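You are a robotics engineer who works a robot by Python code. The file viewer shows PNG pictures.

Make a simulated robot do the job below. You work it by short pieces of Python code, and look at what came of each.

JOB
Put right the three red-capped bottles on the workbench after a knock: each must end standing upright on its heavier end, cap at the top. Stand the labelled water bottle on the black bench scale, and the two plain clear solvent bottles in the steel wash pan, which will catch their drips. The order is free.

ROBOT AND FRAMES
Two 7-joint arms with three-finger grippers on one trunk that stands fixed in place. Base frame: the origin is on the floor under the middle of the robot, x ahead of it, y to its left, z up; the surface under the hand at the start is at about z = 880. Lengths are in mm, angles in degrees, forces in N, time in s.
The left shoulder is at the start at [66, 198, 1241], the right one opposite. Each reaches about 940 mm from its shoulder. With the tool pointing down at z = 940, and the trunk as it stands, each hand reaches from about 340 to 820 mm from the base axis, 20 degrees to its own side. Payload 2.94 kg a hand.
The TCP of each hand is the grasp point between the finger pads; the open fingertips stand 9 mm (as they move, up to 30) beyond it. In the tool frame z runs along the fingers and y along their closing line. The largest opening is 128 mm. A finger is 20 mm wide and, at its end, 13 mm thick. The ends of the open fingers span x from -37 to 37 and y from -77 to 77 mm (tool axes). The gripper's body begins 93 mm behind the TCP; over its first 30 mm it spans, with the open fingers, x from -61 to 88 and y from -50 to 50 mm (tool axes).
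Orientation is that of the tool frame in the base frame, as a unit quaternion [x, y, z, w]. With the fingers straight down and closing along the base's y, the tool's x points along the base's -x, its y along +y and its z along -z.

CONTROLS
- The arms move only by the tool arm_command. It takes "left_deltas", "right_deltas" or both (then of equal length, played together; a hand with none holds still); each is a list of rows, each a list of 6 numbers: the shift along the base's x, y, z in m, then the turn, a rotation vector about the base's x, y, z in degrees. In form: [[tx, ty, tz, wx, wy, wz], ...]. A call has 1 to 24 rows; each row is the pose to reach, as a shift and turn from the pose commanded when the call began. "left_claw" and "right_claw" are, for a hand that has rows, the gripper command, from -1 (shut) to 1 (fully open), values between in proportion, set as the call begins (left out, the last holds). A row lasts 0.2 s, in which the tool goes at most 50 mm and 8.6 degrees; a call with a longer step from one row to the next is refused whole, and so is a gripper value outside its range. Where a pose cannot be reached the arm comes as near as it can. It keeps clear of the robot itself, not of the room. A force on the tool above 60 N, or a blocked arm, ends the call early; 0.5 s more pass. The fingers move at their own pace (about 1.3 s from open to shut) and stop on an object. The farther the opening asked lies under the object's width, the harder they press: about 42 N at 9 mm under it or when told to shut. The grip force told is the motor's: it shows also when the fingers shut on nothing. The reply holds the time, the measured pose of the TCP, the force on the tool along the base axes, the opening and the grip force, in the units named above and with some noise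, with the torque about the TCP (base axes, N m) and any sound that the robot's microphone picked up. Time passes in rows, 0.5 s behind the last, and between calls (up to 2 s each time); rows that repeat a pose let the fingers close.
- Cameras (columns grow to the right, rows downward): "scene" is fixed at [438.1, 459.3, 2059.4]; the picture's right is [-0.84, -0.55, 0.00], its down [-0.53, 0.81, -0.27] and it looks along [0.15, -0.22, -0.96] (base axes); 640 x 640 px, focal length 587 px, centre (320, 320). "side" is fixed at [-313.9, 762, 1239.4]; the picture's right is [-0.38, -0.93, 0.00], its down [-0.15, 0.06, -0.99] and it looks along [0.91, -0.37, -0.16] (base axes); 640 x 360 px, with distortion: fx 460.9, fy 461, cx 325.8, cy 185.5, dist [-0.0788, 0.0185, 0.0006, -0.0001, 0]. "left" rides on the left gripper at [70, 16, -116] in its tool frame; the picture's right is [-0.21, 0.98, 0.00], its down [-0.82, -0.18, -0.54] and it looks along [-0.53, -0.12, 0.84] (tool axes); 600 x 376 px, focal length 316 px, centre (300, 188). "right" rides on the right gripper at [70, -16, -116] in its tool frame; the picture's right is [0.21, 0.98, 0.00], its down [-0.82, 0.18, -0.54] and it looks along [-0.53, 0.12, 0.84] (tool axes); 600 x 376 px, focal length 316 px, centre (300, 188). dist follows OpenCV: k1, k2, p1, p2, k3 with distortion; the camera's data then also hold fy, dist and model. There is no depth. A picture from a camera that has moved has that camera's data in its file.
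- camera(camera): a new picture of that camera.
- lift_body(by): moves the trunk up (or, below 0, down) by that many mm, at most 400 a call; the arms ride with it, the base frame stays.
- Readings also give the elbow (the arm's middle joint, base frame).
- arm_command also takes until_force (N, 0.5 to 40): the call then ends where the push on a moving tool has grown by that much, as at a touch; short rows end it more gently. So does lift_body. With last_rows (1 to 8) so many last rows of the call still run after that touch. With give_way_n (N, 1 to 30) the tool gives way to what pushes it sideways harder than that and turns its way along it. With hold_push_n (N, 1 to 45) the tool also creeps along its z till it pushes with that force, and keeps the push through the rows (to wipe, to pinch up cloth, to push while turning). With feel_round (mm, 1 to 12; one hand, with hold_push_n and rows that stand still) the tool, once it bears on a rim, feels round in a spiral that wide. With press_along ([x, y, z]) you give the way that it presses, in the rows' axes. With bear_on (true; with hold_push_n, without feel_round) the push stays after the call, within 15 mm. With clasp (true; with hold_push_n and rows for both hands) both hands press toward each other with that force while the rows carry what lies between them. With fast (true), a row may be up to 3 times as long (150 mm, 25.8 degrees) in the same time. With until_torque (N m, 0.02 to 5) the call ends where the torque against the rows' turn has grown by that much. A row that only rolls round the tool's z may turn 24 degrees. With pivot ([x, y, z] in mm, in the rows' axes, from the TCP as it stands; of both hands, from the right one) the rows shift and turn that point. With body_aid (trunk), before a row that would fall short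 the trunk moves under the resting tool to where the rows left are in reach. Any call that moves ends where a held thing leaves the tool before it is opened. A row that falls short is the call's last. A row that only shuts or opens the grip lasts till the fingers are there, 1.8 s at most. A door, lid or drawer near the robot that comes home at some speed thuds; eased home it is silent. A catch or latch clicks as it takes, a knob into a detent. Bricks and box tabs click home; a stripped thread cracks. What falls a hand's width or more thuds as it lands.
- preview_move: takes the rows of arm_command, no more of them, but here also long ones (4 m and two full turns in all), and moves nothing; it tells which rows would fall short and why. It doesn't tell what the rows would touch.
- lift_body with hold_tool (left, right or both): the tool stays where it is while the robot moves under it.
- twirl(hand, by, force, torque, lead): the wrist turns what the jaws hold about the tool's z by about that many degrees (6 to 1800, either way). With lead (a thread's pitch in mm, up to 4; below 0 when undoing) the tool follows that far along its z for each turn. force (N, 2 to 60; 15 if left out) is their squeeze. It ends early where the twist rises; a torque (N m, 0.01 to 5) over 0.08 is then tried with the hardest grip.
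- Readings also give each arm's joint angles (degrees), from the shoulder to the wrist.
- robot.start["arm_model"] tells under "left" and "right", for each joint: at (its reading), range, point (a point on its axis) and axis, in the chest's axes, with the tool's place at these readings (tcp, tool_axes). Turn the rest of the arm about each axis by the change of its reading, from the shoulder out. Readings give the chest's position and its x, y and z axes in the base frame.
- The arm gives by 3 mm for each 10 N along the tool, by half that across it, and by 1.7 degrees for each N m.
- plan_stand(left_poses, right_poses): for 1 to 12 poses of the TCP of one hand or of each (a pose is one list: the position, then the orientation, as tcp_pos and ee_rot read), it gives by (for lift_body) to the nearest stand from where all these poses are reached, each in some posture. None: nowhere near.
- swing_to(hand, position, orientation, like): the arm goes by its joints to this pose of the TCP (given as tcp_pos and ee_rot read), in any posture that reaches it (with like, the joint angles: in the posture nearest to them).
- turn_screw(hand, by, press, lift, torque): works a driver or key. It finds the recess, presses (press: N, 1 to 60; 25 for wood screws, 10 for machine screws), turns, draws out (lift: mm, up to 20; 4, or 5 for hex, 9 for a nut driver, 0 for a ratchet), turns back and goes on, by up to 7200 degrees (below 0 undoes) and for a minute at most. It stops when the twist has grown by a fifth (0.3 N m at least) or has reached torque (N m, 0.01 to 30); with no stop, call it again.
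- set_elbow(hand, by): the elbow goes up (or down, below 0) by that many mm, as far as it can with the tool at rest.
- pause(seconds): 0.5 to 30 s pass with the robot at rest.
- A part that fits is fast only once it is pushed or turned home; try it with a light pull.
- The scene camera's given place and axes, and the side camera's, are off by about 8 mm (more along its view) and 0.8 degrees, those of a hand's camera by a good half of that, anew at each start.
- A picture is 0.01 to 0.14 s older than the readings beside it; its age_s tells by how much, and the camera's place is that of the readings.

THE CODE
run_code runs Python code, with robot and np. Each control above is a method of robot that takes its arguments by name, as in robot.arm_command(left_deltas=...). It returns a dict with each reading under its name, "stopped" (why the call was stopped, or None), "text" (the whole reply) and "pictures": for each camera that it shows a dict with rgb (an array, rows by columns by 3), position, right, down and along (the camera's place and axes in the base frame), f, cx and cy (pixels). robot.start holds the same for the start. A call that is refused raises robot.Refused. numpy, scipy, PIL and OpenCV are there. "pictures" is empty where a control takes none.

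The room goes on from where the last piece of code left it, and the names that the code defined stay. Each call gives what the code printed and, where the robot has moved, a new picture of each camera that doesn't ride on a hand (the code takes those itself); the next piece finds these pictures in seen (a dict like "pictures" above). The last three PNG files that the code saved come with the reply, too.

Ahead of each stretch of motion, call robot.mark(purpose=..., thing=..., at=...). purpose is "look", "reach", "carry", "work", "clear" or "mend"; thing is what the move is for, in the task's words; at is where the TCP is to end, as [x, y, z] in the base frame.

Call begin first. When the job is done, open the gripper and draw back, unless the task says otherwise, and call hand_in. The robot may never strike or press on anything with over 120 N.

Request:
begin()

```text
The code runs in /workdir/runs/start0.
t: 0.0
left_tcp_pos: [436.2, 352.8, 1206.1]
left_ee_rot: [0.0, 1.0, 0.0, 0.001]
left_force: [0.2, -0.2, -0.5]
left_ft_torque: [-0.02, -0.02, -0.03]
left_finger_gap: 127.9
left_grip_force: 0.0
left_joint angles: [16.9, 116.7, 23.6, 110.9, 119.0, -94.3, 33.9]
left_elbow: [142.6, 516.5, 1403.5]
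right_tcp_pos: [487.1, -35.8, 1236.6]
right_ee_rot: [0.0, 1.0, 0.0, 0.0]
right_force: [0.2, 0.2, 0.4]
right_ft_torque: [0.0, 0.02, 0.01]
right_finger_gap: 127.8
right_grip_force: 0.0
right_joint angles: [121.8, 57.7, -61.0, 105.1, -68.6, 105.6, -100.3]
right_elbow: [401.0, -344.6, 1371.0]
trunk travel left (down, up): [-457.0, 90.0]
chest position: [41.0, -1.0, 1251.0]
chest axes: [[0.917, 0.0, -0.3988], [0.0, 1.0, 0.0], [0.3988, 0.0, 0.917]]
at 0 s; pictures: scene, side
```

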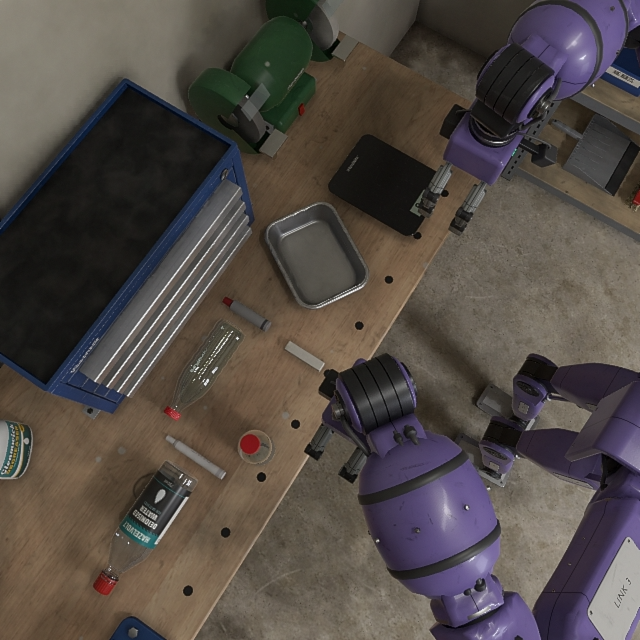

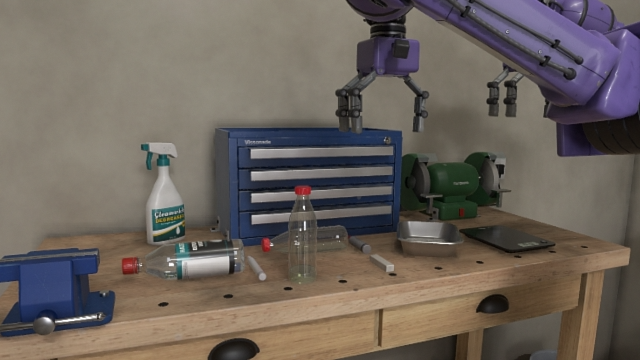

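```python
from PIL import Image
import cv2, json
print(robot.start.keys())
print(json.dumps(robot.start['arm_model']))
P={}
for c in ['scene','side','left','right']:
    r=robot.camera(camera=c)
    P[c]=r['pictures'][c]
    print(c,{k:v for k,v in P[c].items() if k!='rgb'})
def crop(p,box,s,name):
    im=Image.fromarray(np.asarray(p['rgb']).astype(np.uint8)).crop(box)
    im=im.resize((im.width*s,im.height*s),Image.BICUBIC); im.save(name)
crop(P['scene'],(60,280,340,620),4,'a.png')
crop(P['side'],(100,150,420,320),4,'b.png')
Image.fromarray(np.vstack([P['left']['rgb'],P['right']['rgb']])).resize((1200,1504)).save('c.png')
```

```text
dict_keys(['stopped', 'text', 't', 'left_tcp_pos', 'left_ee_rot', 'left_force', 'left_ft_torque', 'left_finger_gap', 'left_grip_force', 'left_joint angles', 'left_elbow', 'right_tcp_pos', 'right_ee_rot', 'right_force', 'right_ft_torque', 'right_finger_gap', 'right_grip_force', 'right_joint angles', 'right_elbow', 'trunk travel left (down, up)', 'chest position', 'chest axes', 'pictures', 'arm_model'])
{"left": {"at": [16.94, 116.69, 23.57, 110.87, 118.99, -94.31, 33.88], "range": [[-66.0, 170.0], [-23.0, 147.0], [-147.0, 147.0], [2.0, 144.0], [-164.0, 164.0], [-115.0, 115.0], [-172.0, 172.0]], "point": [[20.0, 125.6, 0.0], [26.3, 198.3, 0.9], [21.0, 296.1, 49.2], [32.6, 516.3, 180.6], [118.1, 479.9, 243.1], [284.7, 352.9, 334.3], [306.6, 352.9, 283.9]], "axis": [[0.0, -0.9553, -0.2955], [0.9566, -0.0861, 0.2783], [0.0481, -0.8955, -0.4424], [0.6459, 0.3657, -0.6701], [-0.7291, 0.5558, -0.3993], [-0.5111, -0.8302, -0.2225], [-0.3991, 0.0, 0.9169]], "slides": [false, false, false, false, false, false, false], "tcp": [379.6, 352.9, 116.1], "tool_axes": [[-0.9169, -0.0001, -0.3991], [-0.0001, 1.0, 0.0], [0.3991, 0.0, -0.9169]]}, "right": {"at":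 [121.76, 57.73, -60.99, 105.13, -68.6, 105.62, -100.34], "range": [[-66.0, 170.0], [-23.0, 147.0], [-147.0, 147.0], [2.0, 144.0], [-164.0, 164.0], [-115.0, 115.0], [-172.0, 172.0]], "point": [[20.0, -125.6, 0.0], [38.3, -188.9, 31.4], [108.9, -243.8, 94.1], [280.7, -345.5, 255.6], [307.6, -251.9, 310.9], [319.3, -35.5, 383.3], [341.3, -35.5, 332.9]], "axis": [[0.0, -0.9553, 0.2955], [0.5264, -0.2513, -0.8123], [0.6461, -0.5028, 0.5742], [-0.7284, -0.1814, 0.6607], [0.0515, 0.9471, 0.3168], [-0.9019, 0.1803, -0.3924], [0.3991, 0.0007, -0.9169]], "slides": [false, false, false, false, false, false, false], "tcp": [414.3, -35.3, 165.1], "tool_axes": [[-0.9169, 0.0008, -0.3991], [0.0005, 1.0, 0.001], [0.3991, 0.0007, -0.9169]]}}
scene {'position': array([ 438.1,  459.3, 2059.4]), 'right': array([-0.8384, -0.5451,  0.    ]), 'down': array([-0.5252,  0.8079, -0.2671]), 'along': array([ 0.1456, -0.224 , -0.9637]), 'f': 586.8, 'cx': 320.0, 'cy': 320.0, 'age_s': 0.031}
side {'position': array([-313.9,  762. , 1239.4]), 'right': array([-0.3764, -0.9265,  0.    ]), 'down': array([-0.1512,  0.0614, -0.9866]), 'along': array([ 0.914 , -0.3713, -0.1632]), 'f': 460.9, 'cx': 325.8, 'cy': 185.5, 'fy': 461.0, 'dist': array([-0.0788,  0.0185,  0.0006, -0.0001,  0.    ]), 'model': 'radial', 'age_s': 0.015}
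left {'position': array([ 364.9,  368.2, 1322.7]), 'right': array([2.142e-01, 9.768e-01, 2.000e-04]), 'down': array([ 0.8212, -0.1802,  0.5415]), 'along': array([ 0.5289, -0.1158, -0.8407]), 'f': 316.0, 'cx': 300.0, 'cy': 188.0, 'age_s': 0.016}
right {'position': array([ 415.5,  -51.2, 1352.1]), 'right': array([-2.138e-01,  9.769e-01,  6.000e-04]), 'down': array([0.8212, 0.1795, 0.5416]), 'along': array([ 0.5289,  0.1163, -0.8406]), 'f': 316.0, 'cx': 300.0, 'cy': 188.0, 'age_s': 0.028}
at 0 s; pictures: a.png, b.png, c.png
```

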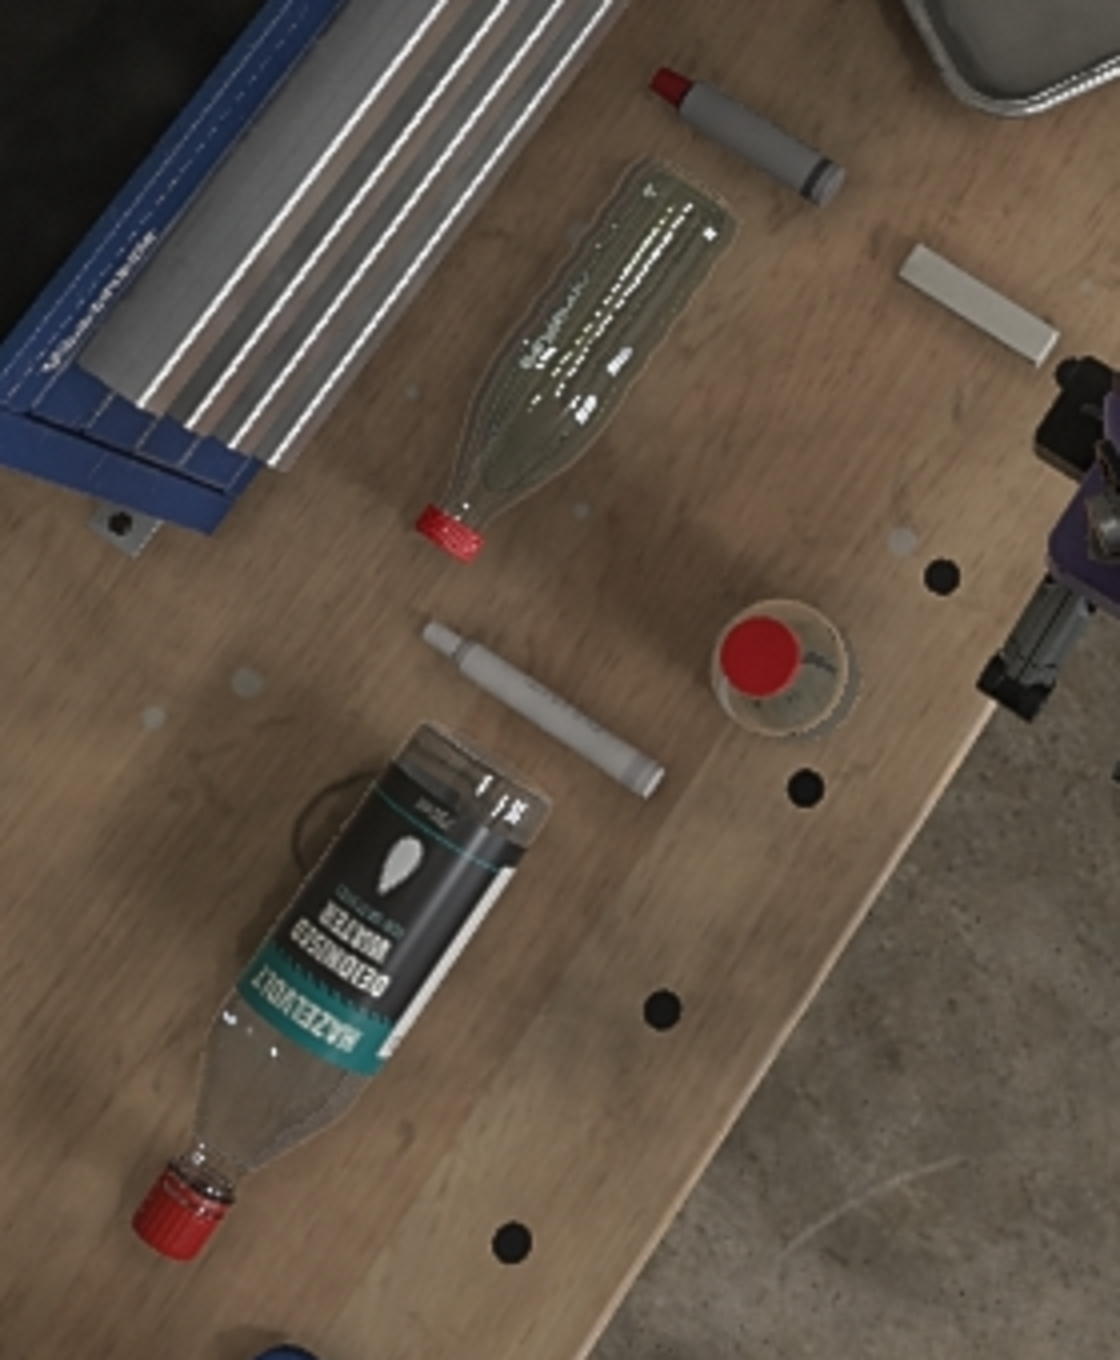

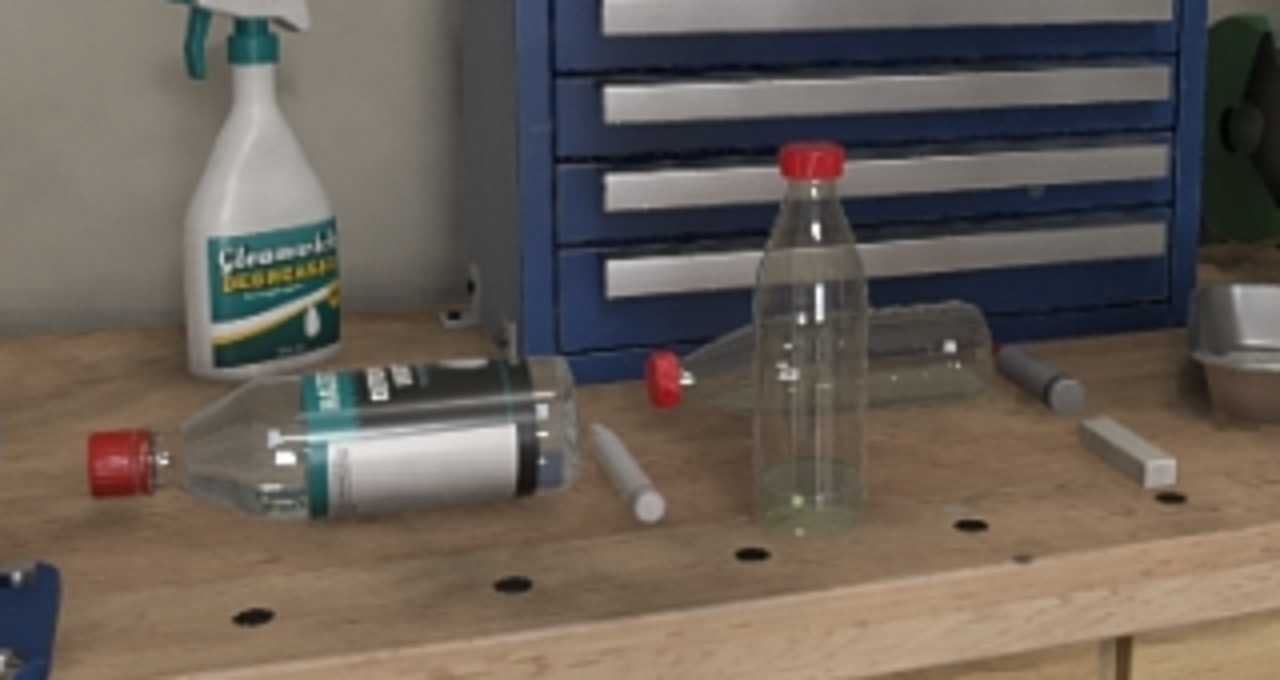

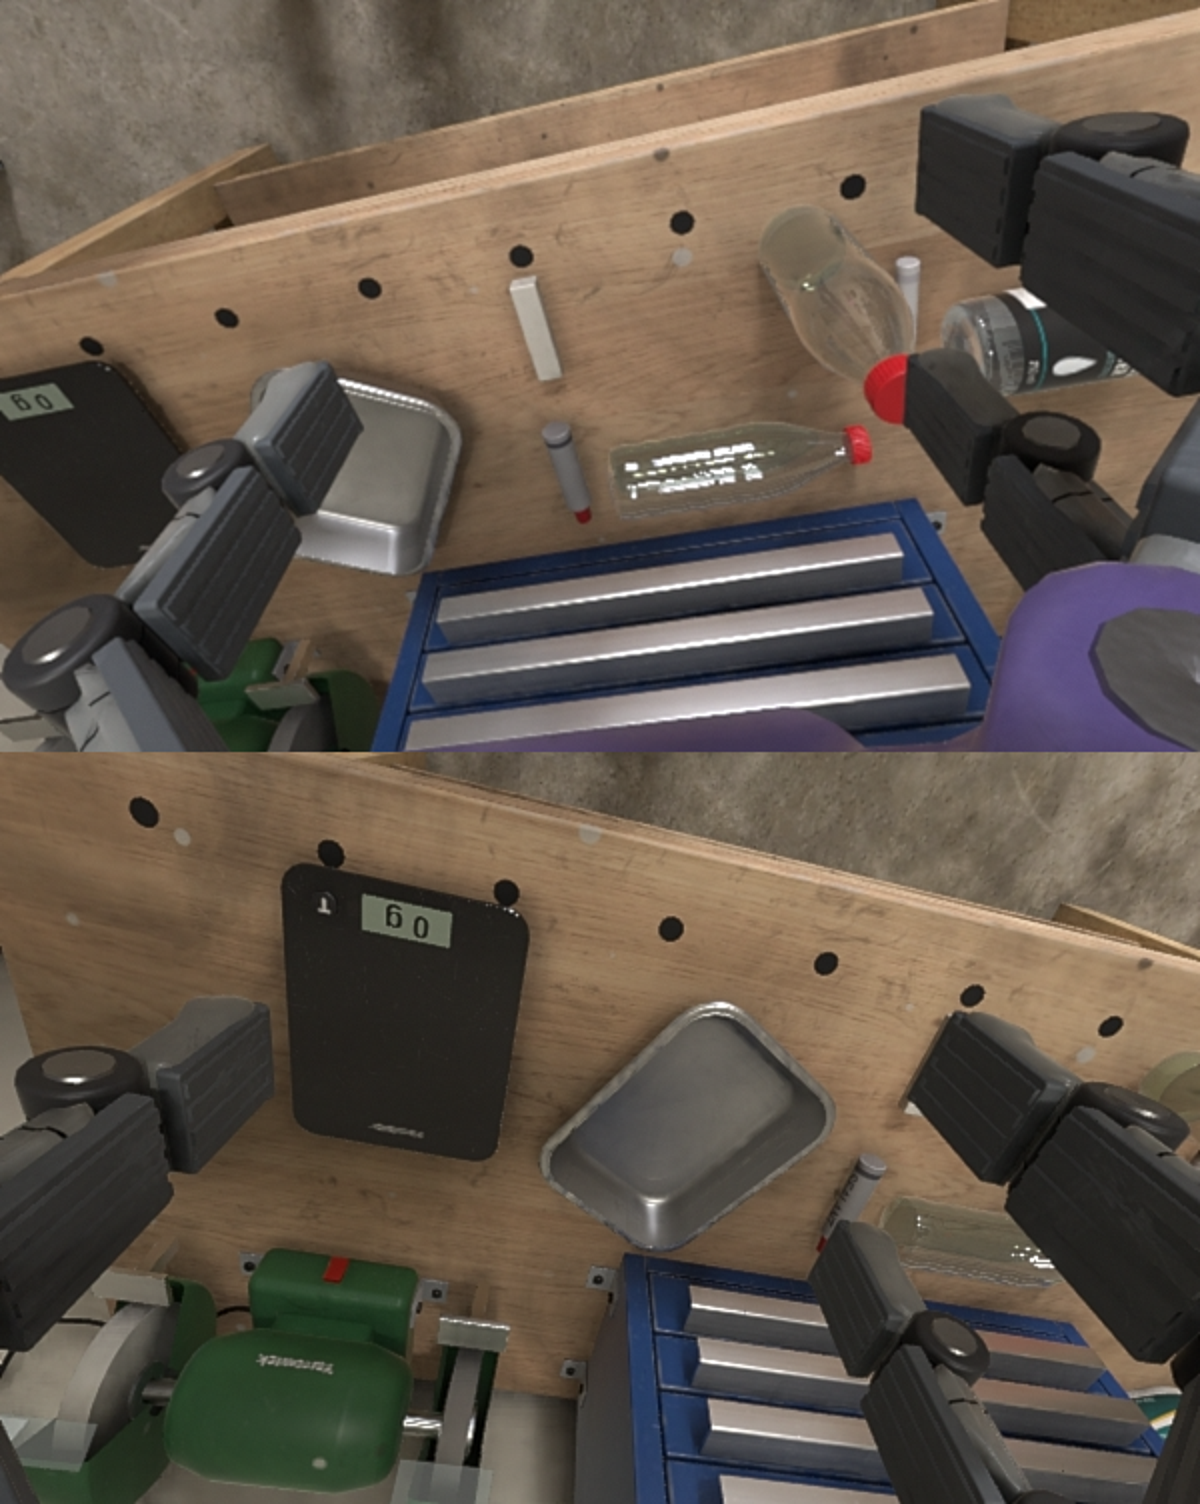

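```python
from scipy.spatial.transform import Rotation as Rot
from scipy.optimize import least_squares
np.set_printoptions(precision=1,suppress=True)
def camR(p): 
    M=np.array([p['right'],p['down'],p['along']],float); u,s,v=np.linalg.svd(M); return u@v
def proj(p,X):
    X=np.atleast_2d(X).astype(float); c=(X-p['position'])@camR(p).T
    x=c[:,0]/c[:,2]; y=c[:,1]/c[:,2]
    if 'dist' in p:
        k1,k2,p1,p2,k3=p['dist']; r2=x*x+y*y; d=1+k1*r2+k2*r2**2+k3*r2**3
        x,y=x*d+2*p1*x*y+p2*(r2+2*x*x), y*d+p1*(r2+2*y*y)+2*p2*x*y
    return np.c_[p['f']*x+p['cx'],p.get('fy',p['f'])*y+p['cy']]
def ray(p,uv):
    if 'dist' in p:
        K=np.array([[p['f'],0,p['cx']],[0,p['fy'],p['cy']],[0,0,1.]])
        x,y=cv2.undistortPoints(np.array([[uv]],float),K,np.array(p['dist']))[0,0]
    else: x,y=(uv[0]-p['cx'])/p['f'],(uv[1]-p['cy'])/p['f']
    d=np.array([x,y,1.])@camR(p); return d/np.linalg.norm(d)
def onz(p,uv,z):
    d=ray(p,uv); return p['position']+d*(z-p['position'][2])/d[2]
def tri(obs):
    A=np.zeros((3,3));b=np.zeros(3)
    for p,uv in obs:
        d=ray(p,uv);M=np.eye(3)-np.outer(d,d);A+=M;b+=M@p['position']
    X=np.linalg.solve(A,b)
    return X,[np.round(proj(p,X)[0]-uv,1) for p,uv in obs]
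def darkc(p,uv,r=8,ry=None):
    ry=ry or r
    g=np.asarray(p['rgb']).astype(float)[...,0]
    u,v=int(round(uv[0])),int(round(uv[1]))
    w=g[v-ry:v+ry+1,u-r:u+r+1]; bg=np.percentile(w,75); lo=w.min()
    m=np.clip(((bg-w)/(bg-lo)-0.25)/0.5,0,1)
    yy,xx=np.mgrid[v-ry:v+ry+1,u-r:u+r+1]
    return np.array([(m*xx).sum()/m.sum()+.5,(m*yy).sum()/m.sum()+.5])
H={'scene':[(417,236),(389,280),(359,325),(295,424),(261,477),(225,532),(188,590)],
'side':[(163,304),(228,296),(288,288),(342,281),(392,274),(438,268),(481,262),(519,257),(554,252)],
'left':[(426,93),(341,111),(260,128),(185,144),(113,159),(46,173)],
'right':[(72,30),(165,50),(253,70),(335,88),(413,105),(486,121),(555,137)]}
HC={}
for c in H:
    HC[c]=[darkc(P[c],uv,8 if c!='scene' else 6,3 if c=='side' else None) for uv in H[c]]
    print(c)
    for uv in HC[c]: print(uv,onz(P[c],uv,880))
crop(P['scene'],(240,110,480,330),5,'a.png')
crop(P['side'],(370,190,640,300),5,'b.png')
crop(P['right'],(120,30,440,270),4,'c.png')
```

```text
scene
[416.1 234.5] [546.3 -90.2 880. ]
[388.9 279.7] [541.9  30.8 880. ]
[359.2 325.7] [541.1 151.  880. ]
[295.6 424.3] [539.7 392.  880. ]
[261.5 477.2] [538.9 512.6 880. ]
[225.6 532.6] [538.4 633.2 880. ]
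[188.1 590.9] [537.6 753.9 880. ]
side
[163.4 304.4] [547.  741.4 880. ]
[228.4 296.3] [542.  619.7 880. ]
[288.1 288.6] [537.  499.2 880. ]
[342.8 281.5] [531.5 379.7 880. ]
[392.6 274.5] [527.3 260.9 880. ]
[438.4 268.2] [522. 143. 880.]
[479.8 262.4] [517.   26.7 880. ]
[517.5 255.9] [517.9 -94.3 880. ]
[551.2 251.3] [ 511.6 -204.5  880. ]
left
[426.5  93.5] [527.9 513.6 880. ]
[341.1 111.4] [527.9 393.2 880. ]
[260.7 128.3] [527.9 272.7 880. ]
[184.9 144.2] [527.9 152.3 880. ]
[113.5 159.2] [527.8  32.1 880. ]
[ 46.3 175.3] [531.1 -90.  880. ]
right
[72.1 30.3] [ 531.6 -339.1  880. ]
[165.  52.] [ 532.8 -217.5  880. ]
[252.6  71.6] [532.8 -94.9 880. ]
[335.6  88.6] [530.7  28.2 880. ]
[413.1 105.8] [530.4 150.5 880. ]
[486.1 122.1] [530.2 272.8 880. ]
[555.4 137.3] [529.8 395.4 880. ]
at 0 s; pictures: a.png, b.png, c.png
```

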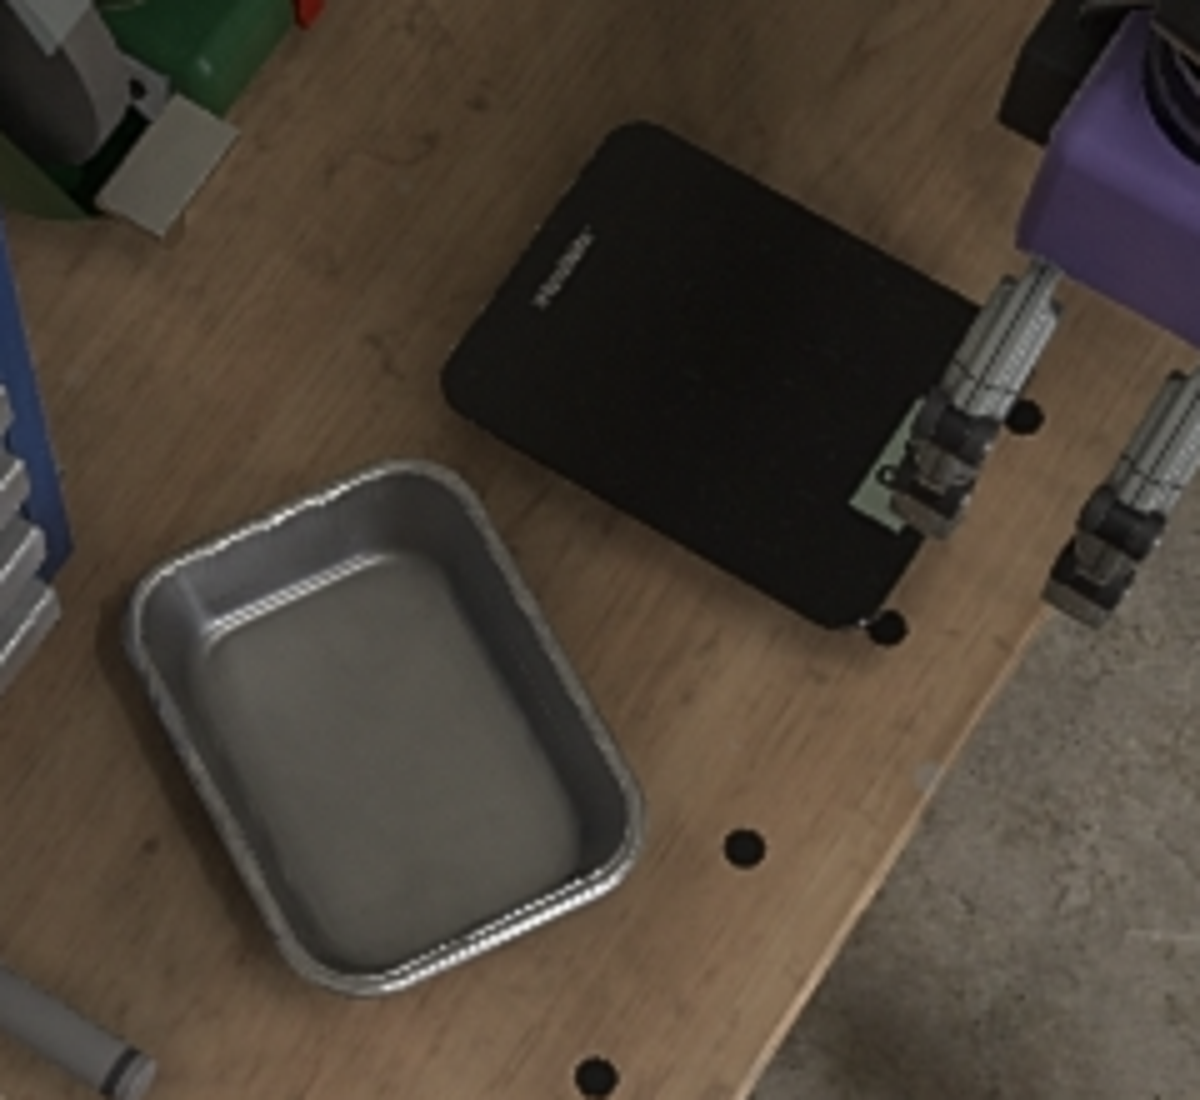

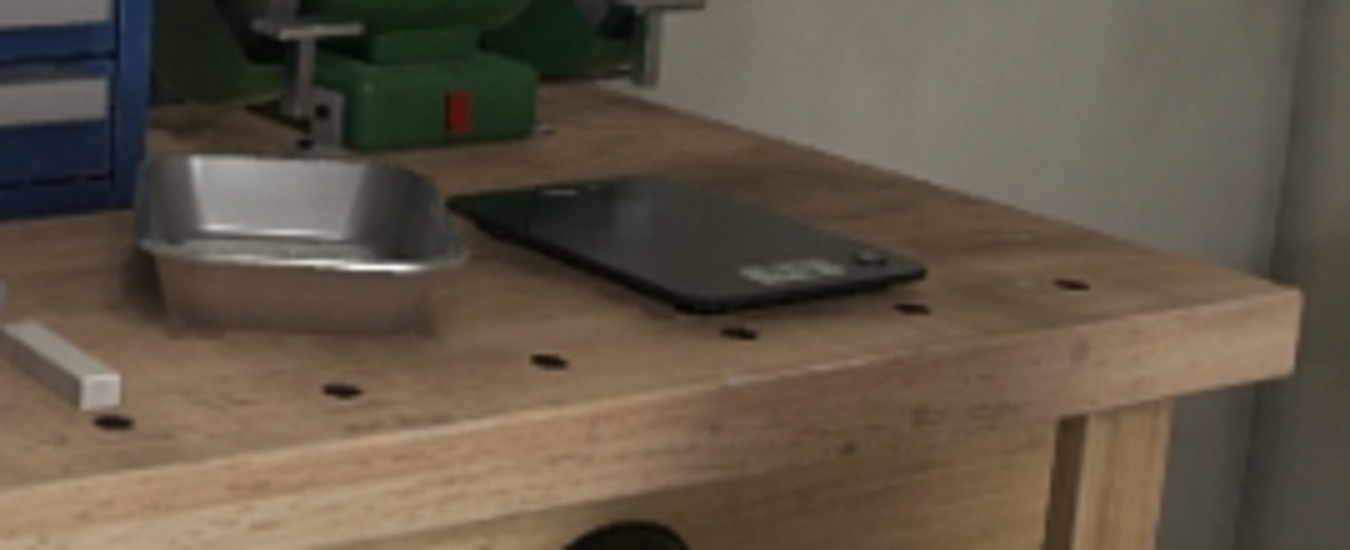

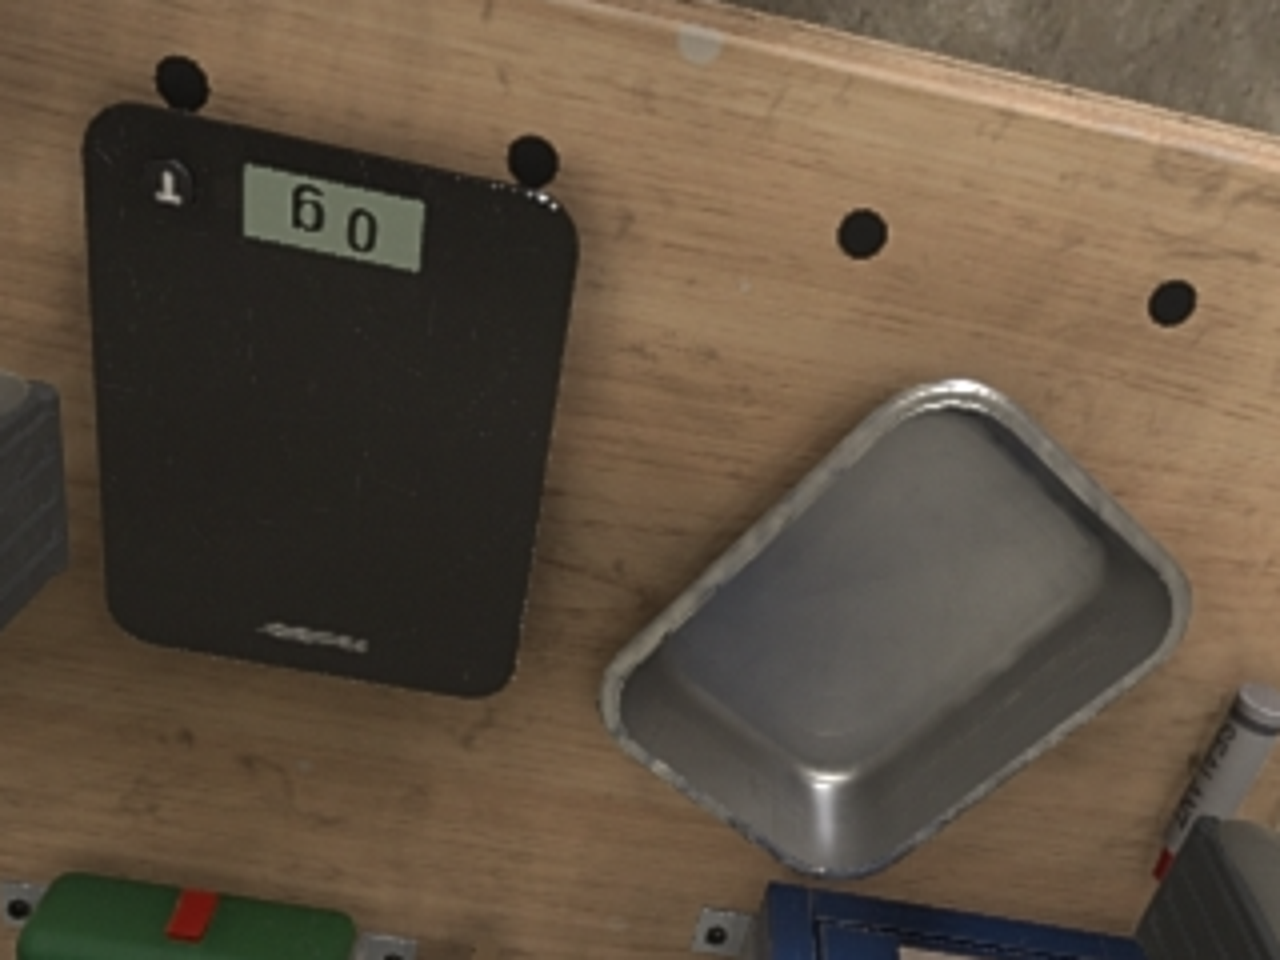

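```python
crop(P['left'],(230,80,550,290),4,'a.png')
crop(P['scene'],(0,60,320,440),3,'b.png')
crop(P['side'],(0,110,420,350),3,'c.png')
```

```text
at 0 s; pictures: a.png, b.png, c.png
```

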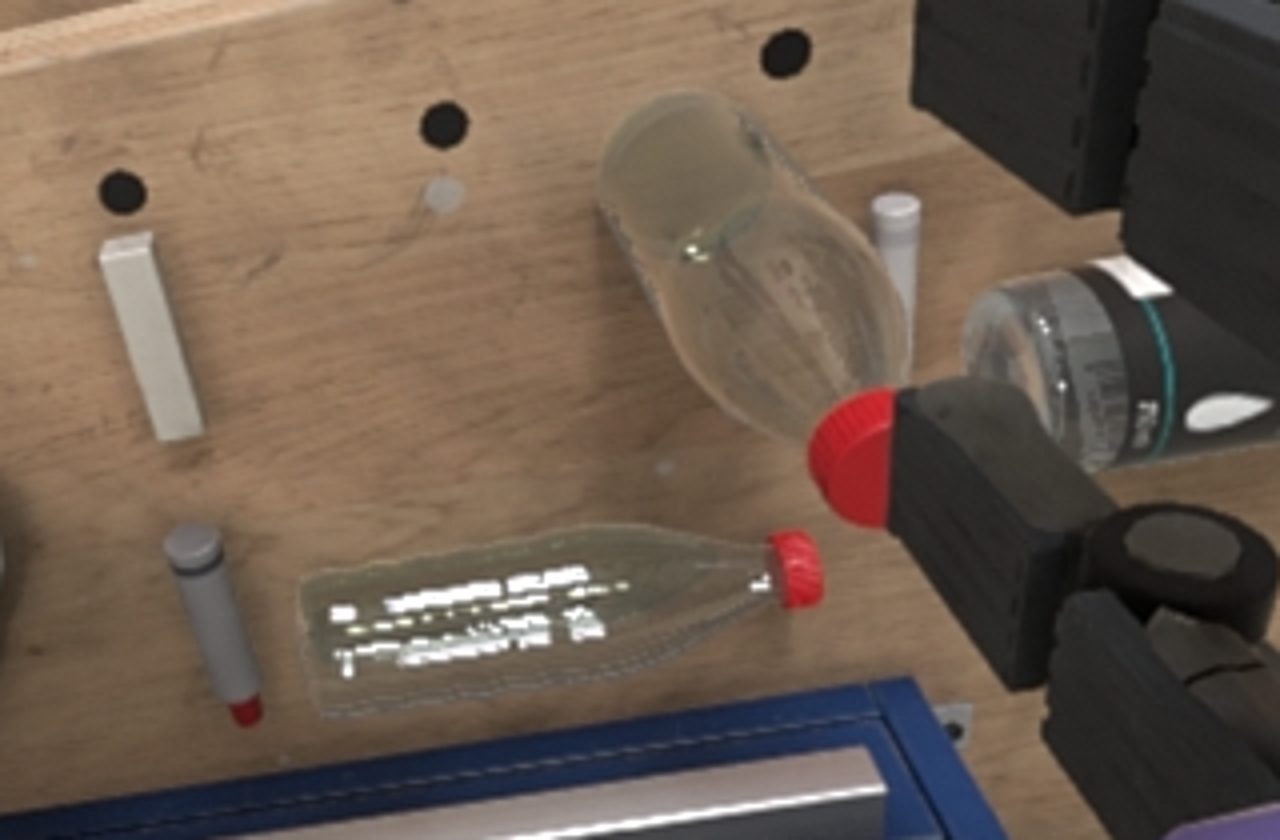

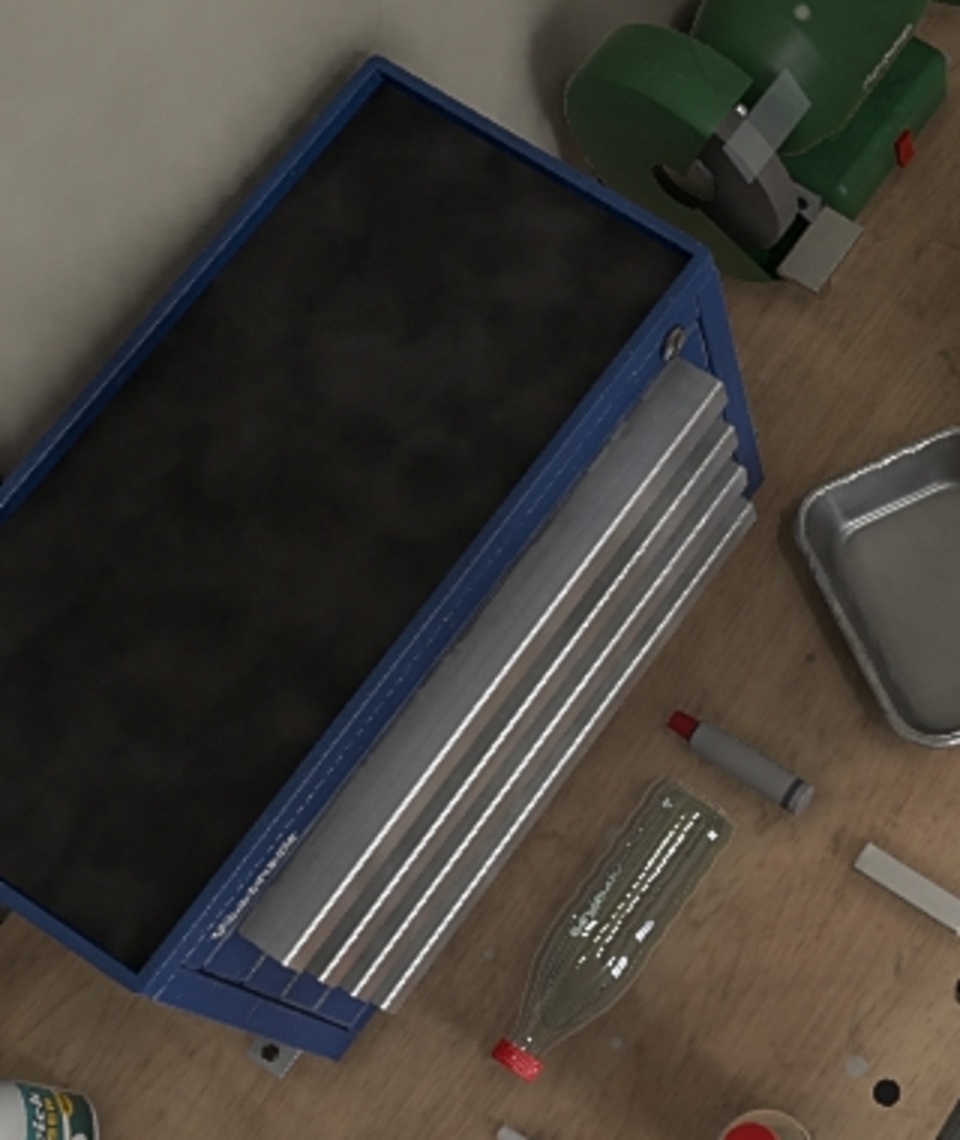

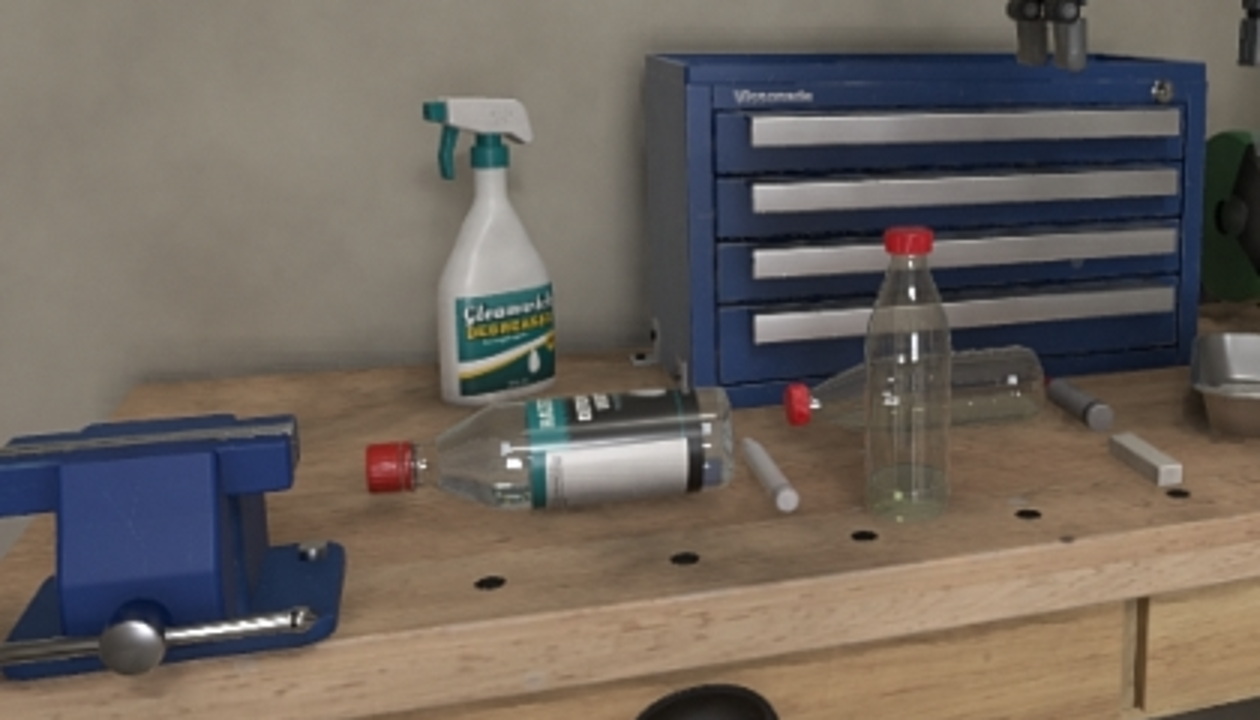

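```python
def cp(o,s): return lambda u,v: np.array([o[0]+u/s,o[1]+v/s])
sA=cp((60,280),4); dA=cp((100,150),4); sB=cp((240,110),5); dB=cp((370,190),5); rB=cp((120,30),4); lC=cp((230,80),4); sC=cp((0,60),3); dC=cp((0,110),3)
holes={'scene':{0:HC['scene'][1],1:HC['scene'][2],3:HC['scene'][3],4:HC['scene'][4],5:HC['scene'][5],6:HC['scene'][6],-1:sB(886,628),-2:sB(1024,417)},
'side':{6:HC['side'][0],5:HC['side'][1],4:HC['side'][2],3:HC['side'][3],2:HC['side'][4],1:HC['side'][5],0:HC['side'][6],-1:dB(738,333),-2:dB(911,309),-3:dB(1072,285)},
'left':{4:HC['left'][0],3:HC['left'][1],2:HC['left'][2],1:HC['left'][3],0:HC['left'][4]},
'right':{-3:HC['right'][0],-2:rB(182,83),-1:rB(533,161),0:HC['right'][3],1:HC['right'][4],2:HC['right'][5],3:HC['right'][6]}}
pts={'capU':{'scene':sA(760,656),'side':dA(812,147)},
'switch':{'scene':sC(905,148),'side':dB(458,110),'right':rB(192,914)},
'bolt':{'scene':sA(120,522),'left':lC(955,731)},
'spot':{'scene':sA(903,541),'left':lC(445,194),'right':np.array([543.2,151.5]),'side':dA(960,508)},
'spot2':{'scene':sA(582,511),'left':lC(665,467)},
'logo':{'scene':sB(564,268),'side':dB(562,192),'right':rB(314,636)},
'capL':{'scene':sA(450,535),'side':dA(664,379),'left':lC(796,570)},
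'tip':{'scene':sA(668,86),'left':lC(246,710),'right':rB(1165,863)},
'boxTL':{'scene':sC(139,992),'side':dC(687,65)},
'boxTR':{'scene':sC(709,249),'side':dC(1205,63)},
'boxBL':{'scene':sA(215,535),'left':lC(915,677)},
'lock':{'scene':sC(674,343),'side':dC(1161,90)},
'blk1':{'scene':sA(899,272),'left':lC(203,435),'side':dA(1080,421)},
'blk2':{'scene':sA(917,245),'left':lC(159,442),'side':dA(1108,417)},
'blk3':{'scene':sA(1036,364),'left':lC(152,246),'side':dA(1145,461)},
'blk4':{'scene':sA(1055,336),'left':lC(100,256),'side':dA(1175,458)},
'disp':{'scene':sB(850,502),'right':rB(419,272),'side':dB(738,266)},
'capW':{'scene':sA(179,1218),'side':dA(120,463)},
}
cams=['scene','side','left','right']; names=list(pts)
def adj(p,d):
    q=dict(p); R=camR(p)@Rot.from_rotvec(np.radians(d[3:])).as_matrix().T
    q['right'],q['down'],q['along']=R; q['position']=p['position']+d[:3]; return q
X0=np.array([tri([(P[c],uv) for c,uv in pts[n].items()])[0] for n in names])
def res(x):
    r=[];Q={}
    for i,c in enumerate(cams):
        d=x[6*i:6*i+6];Q[c]=adj(P[c],d); k=1 if i<2 else .55
        r+=list(d[:3]/(5.5*k))+list(d[3:]/(.5*k))
    hx,hy,hz,sp,sk=x[24:29]
    r+=[(hz-880)/4,(sp-120)/1,sk/.3]
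    for c in cams:
        for k,uv in holes[c].items(): r+=list((proj(Q[c],[hx+sk*k,hy+sp*k,hz])[0]-uv)/.25)
    X=x[29:].reshape(-1,3)
    for n,Xi in zip(names,X):
        for c,uv in pts[n].items(): r+=list((proj(Q[c],Xi)[0]-uv)/.6)
        if n in('spot','spot2','boxBL'): r.append((Xi[2]-hz)/.5)
    return np.array(r)
s=least_squares(res,np.r_[np.zeros(24),532,31,880,120,0,X0.ravel()],loss='soft_l1')
print(s.cost,len(s.fun));print(np.round(s.x[:24].reshape(4,6),2).tolist());print(s.x[24:29])
print('sd',np.sqrt(np.diag(np.linalg.inv(s.jac.T@s.jac)))[24:29])
Q={c:adj(P[c],s.x[6*i:6*i+6]) for i,c in enumerate(cams)}
D={c:s.x[6*i:6*i+6] for i,c in enumerate(cams)}
for n,Xi in zip(names,s.x[29:].reshape(-1,3)): print(n,Xi,[np.round(proj(Q[c],Xi)[0]-uv,1) for c,uv in pts[n].items()])
```

```text
18.24596758315071 184
[[0.44, 1.56, 0.27, -0.21, 0.52, -0.33], [-4.03, 1.26, -1.23, -0.69, 0.12, 0.74], [1.16, -3.37, 1.89, -0.1, -0.03, -0.03], [-0.23, 1.62, -5.5, -0.01, -0.06, -0.1]]
[529.   28.  882.8 120.3  -0. ]
sd [2.7 2.8 3.2 0.5 0.2]
capU [ 558.3  467.9 1084.6] [array([-0.1,  0. ]), array([0.1, 0. ])]
switch [ 900.2 -202.5  911.9] [array([ 0., -0.]), array([0.1, 0.1]), array([0.1, 0.1])]
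bolt [886.8 588.4 882.3] [array([-0. ,  0.6]), array([-0.4,  0.3])]
spot [554.8 385.  882.9] [array([-0. ,  0.2]), array([-0.2,  0. ]), array([-0.2, -0.1]), array([-0.4,  0. ])]
spot2 [697.2 458.6 882.8] [array([0.3, 0.1]), array([0.1, 0.3])]
logo [ 734.8 -154.7  900.8] [array([-0.2, -0. ]), array([1., 0.]), array([0.1, 0.1])]
capL [737.2 502.2 914.7] [array([ 0.3, -0.1]), array([-0.1,  0.3]), array([0.2, 0.2])]
tip [788.6 254.4 890. ] [array([-0.3, -0.7]), array([-0.2, -0.7]), array([0.4, 0.1])]
boxTL [ 845.7  567.1 1183.6] [array([-0.1,  0.1]), array([0.1, 0. ])]
boxTR [ 848.    69.3 1182.8] [array([-0.2,  0.1]), array([ 0.3, -0. ])]
boxBL [843.8 567.3 882.9] [array([-0.2,  0.2]), array([-0.3, -0.1])]
lock [ 841.9  118.9 1157.7] [array([-0.3,  0.1]), array([ 0.7, -0. ])]
blk1 [630.2 274.2 897.2] [array([-0.1,  0.1]), array([-0.1,  0.1]), array([-0.,  0.])]
blk2 [629.5 256.4 897.8] [array([ 0.5, -0.2]), array([0.1, 0.1]), array([-0.3,  0.1])]
blk3 [545.3 276.7 899.7] [array([0.2, 0.4]), array([-0.1,  0.4]), array([-0.1,  0.2])]
blk4 [544.8 257.8 899.6] [array([ 0.8, -0.3]), array([0.4, 0.1]), array([-0.1,  0.1])]
disp [ 569.7 -124.7  903.8] [array([0.3, 0.1]), array([-0.2, -0. ]), array([-1.1,  0. ])]
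capW [656.6 810.5 922.3] [array([ 0.3, -0.4]), array([-0.9, -0.1])]
at 0 s; pictures: none, as the robot has not moved
```

```python
S,Sd,L,Rr=Q['scene'],Q['side'],Q['left'],Q['right']
ZB=882.5
print('L bottle scene',[onz(S,sA(*u),912) for u in [(648,153),(742,215),(500,335),(606,420),(442,548)]])
print('L left',[onz(L,lC(*u),912) for u in [(298,578),(320,715),(600,525),(620,677)]])
print('W',[onz(S,sA(*u),921) for u in [(420,720),(553,800),(235,992),(375,1078),(160,1245),(390,762),(528,848)]])
print('U side');
def onx(p,uv,x):
    d=ray(p,uv); return p['position']+d*(x-p['position'][0])/d[0]
for u in [(753,300),(868,300),(755,500),(866,500),(779,160),(844,160),(812,180),(812,520)]: 
    d=ray(Sd,dA(*u)); n=np.array([558.3,467.9,0])-Sd['position']*[1,1,0]; t=(n@n)/(d@n); print(u,Sd['position']+d*t)
print('handles',tri([(S,sC(288,966)),(Sd,dC(753,119))]),tri([(S,sC(722,384)),(Sd,dC(1180,110))]),tri([(S,sC(390,1010)),(Sd,dC(756,317))]))
print('vise',[onz(S,u,895) for u in [(127,615),(112,637),(168,637)]], onz(Sd,dC(342,548),895), onz(Sd,dC(335,622),895))
print('vise top',[onx(Sd,dC(298,420),x) for x in (480,520,560)])
print('scale',[onz(S,sB(*u),902) for u in [(630,110),(430,385),(850,638)]],[onz(Rr,rB(*u),902) for u in [(80,92),(585,200),(515,703),(108,638),(170,185)]])
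# pan rim fit
def rrect(cx,cy,a,l,w,r,z,n=10):
    out=[]
    for k,(sx,sy) in enumerate([(1,1),(-1,1),(-1,-1),(1,-1)]):
        for t in np.linspace(k*np.pi/2,(k+1)*np.pi/2,n): out.append([sx*(l/2-r)+r*np.cos(t),sy*(w/2-r)+r*np.sin(t)])
    out=np.array(out+[out[0]]);c,s_=np.cos(np.radians(a)),np.sin(np.radians(a))
    return np.c_[out@np.array([[c,s_],[-s_,c]])+[cx,cy],np.full(len(out),z)]
def dpoly(poly,u):
    a,b=poly[:-1],poly[1:];t=np.clip(((u-a)*(b-a)).sum(1)/(((b-a)**2).sum(1)+1e-9),0,1);return np.min(np.linalg.norm(a+(b-a)*t[:,None]-u,axis=1))
ob=[(S,sB(*u)) for u in [(410,459),(270,514),(160,568),(123,630),(190,775),(275,945),(365,996),(500,948),(615,895),(646,815),(560,645),(475,495)]]+[(Rr,rB(*u)) for u in [(960,378),(880,412),(740,547),(620,660),(599,710),(700,805),(835,878),(1000,785),(1165,660),(1192,595),(1090,475)]]+[(Sd,dB(*u)) for u in [(280,156),(468,257),(300,268),(135,235)]]
f=least_squares(lambda x:[dpoly(proj(p,rrect(*x)),u) for p,u in ob],[680,60,-30,210,160,30,930])
print('pan',f.x,f.fun);pan=f.x
print('pan floor',[onz(S,sB(*u),885) for u in [(205,650),(400,555),(440,570),(580,860),(320,930)]],[onz(Rr,rB(*u),885) for u in [(675,660),(825,765),(1100,570),(960,680),(740,715)]])
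```

```text
L bottle scene [array([768.8, 293.7, 912. ]), array([710.4, 294.6, 912. ]), array([776.2, 410.1, 912. ]), array([707.5, 416.2, 912. ]), array([737.8, 509.9, 912. ])]
L left [array([698.9, 298.8, 912. ]), array([779.3, 292. , 912. ]), array([698. , 424.8, 912. ]), array([784.7, 426.7, 912. ])]
W [array([696.2, 579.8, 921. ]), array([622.3, 575.6, 921. ]), array([694.7, 722.7, 921. ]), array([618.7, 717.7, 921. ]), array([657.1, 824.9, 921. ]), array([696.5, 602.8, 921. ]), array([619.4, 599.3, 921. ])]
U side
(753, 300) [ 568.   496.6 1004.7]
(868, 300) [ 549.1  440.5 1004.8]
(755, 500) [567.7 495.9 896.7]
(866, 500) [549.1 440.6 896.4]
(779, 160) [ 563.7  484.  1077.9]
(844, 160) [ 553.2  452.7 1078. ]
(812, 180) [ 558.4  468.1 1067.6]
(812, 520) [558.2 467.5 885.5]
handles (array([ 809.2,  519.7, 1140.5]), [array([-0.1,  0.1]), array([0.1, 0. ])]) (array([ 810.6,  118.1, 1140.9]), [array([ 0.2, -0.1]), array([-0.2,  0. ])]) (array([807.2, 518.9, 973.3]), [array([-0.6,  0.4]), array([0.5, 0.1])])
vise [array([596.6, 838.1, 895. ]), array([597.2, 881. , 895. ]), array([513. , 827.2, 895. ])] [584.7 837.4 895. ] [471.6 834.9 895. ]
vise top [array([ 480. ,  846.1, 1010.9]), array([520. , 850.3, 999.5]), array([560. , 854.5, 988.1])]
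scale [array([ 751.1, -237.9,  902. ]), array([753. , -73.8, 902. ]), array([538.6, -70.7, 902. ])] [array([ 534.2, -238.6,  902. ]), array([533.2, -71.3, 902. ]), array([750.5, -67.8, 902. ]), array([ 753.2, -239.1,  902. ]), array([ 558.3, -210.3,  902. ])]
pan [679.6  78.  -30.5 214.  162.5  35.8 925.8] [0.1 0.6 1.  0.1 0.1 0.6 0.9 0.6 1.3 0.2 0.1 0.  0.6 0.1 0.7 0.6 0.7 0.5
 0.1 0.3 0.  0.7 0.7 1.  0.5 0.8 0.1]
pan floor [array([771. ,  77.8, 885. ]), array([724.5,  -5.5, 885. ]), array([706.1,  -9. , 885. ]), array([584.8,  71.2, 885. ]), array([660.2, 156.9, 885. ])] [array([725.1,  -2.5, 885. ]), array([768.3,  77.3, 885. ]), array([642.2, 163.6, 885. ]), array([708.7, 123.7, 885. ]), array([748.4,  32.1, 885. ])]
at 0 s; pictures: none, as the robot has not moved
```

```python
def sil(p,base,ax,prof):
    base=np.array(base,float);ax=np.array(ax,float);ax/=np.linalg.norm(ax)
    e1=np.cross(ax,[.3,.1,.9]);e1/=np.linalg.norm(e1);e2=np.cross(ax,e1)
    t=np.linspace(0,2*np.pi,40)
    return [base+ax*h+r*(np.outer(np.cos(t),e1)+np.outer(np.sin(t),e2)) for h,r in prof]
def over(p,box,s,curves,name=None):
    im=Image.fromarray(np.asarray(p['rgb']).astype(np.uint8)).crop(box)
    im=np.array(im.resize((im.width*s,im.height*s),Image.BICUBIC))
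    for c in curves:
        u=(proj(p,c)-box[:2])*s
        cv2.polylines(im,[np.round(u*8).astype(np.int32)],False,(0,255,255),1,cv2.LINE_AA,3)
    if name: Image.fromarray(im).save(name)
    return im
profC=[(0,27),(10,29.5),(60,29.5),(122,29.7),(186,16.5),(202,16.5)]
profL=[(0,29),(10,32),(60,32),(125,33),(200,16.5),(215,16.5)]
profW=[(0,36),(22,38.5),(143,38.5),(220,17),(246,17)]
cur=sil(S,[558.3,467.9,ZB],[0,0,1],profC)+sil(S,[741,295,915],[-4,207,0],profL)+sil(S,[658.5,577.5,921],[-1.5,240,0],profW)+[rrect(*pan),rrect(pan[0],pan[1],pan[2],172,120,22,885)]
over(S,(60,280,340,620),4,cur,'a.png');over(Sd,(100,170,480,310),4,cur,'b.png');over(L,(230,80,550,290),4,cur,'c.png');
```

```text
at 0 s; pictures: a.png, b.png, c.png
```

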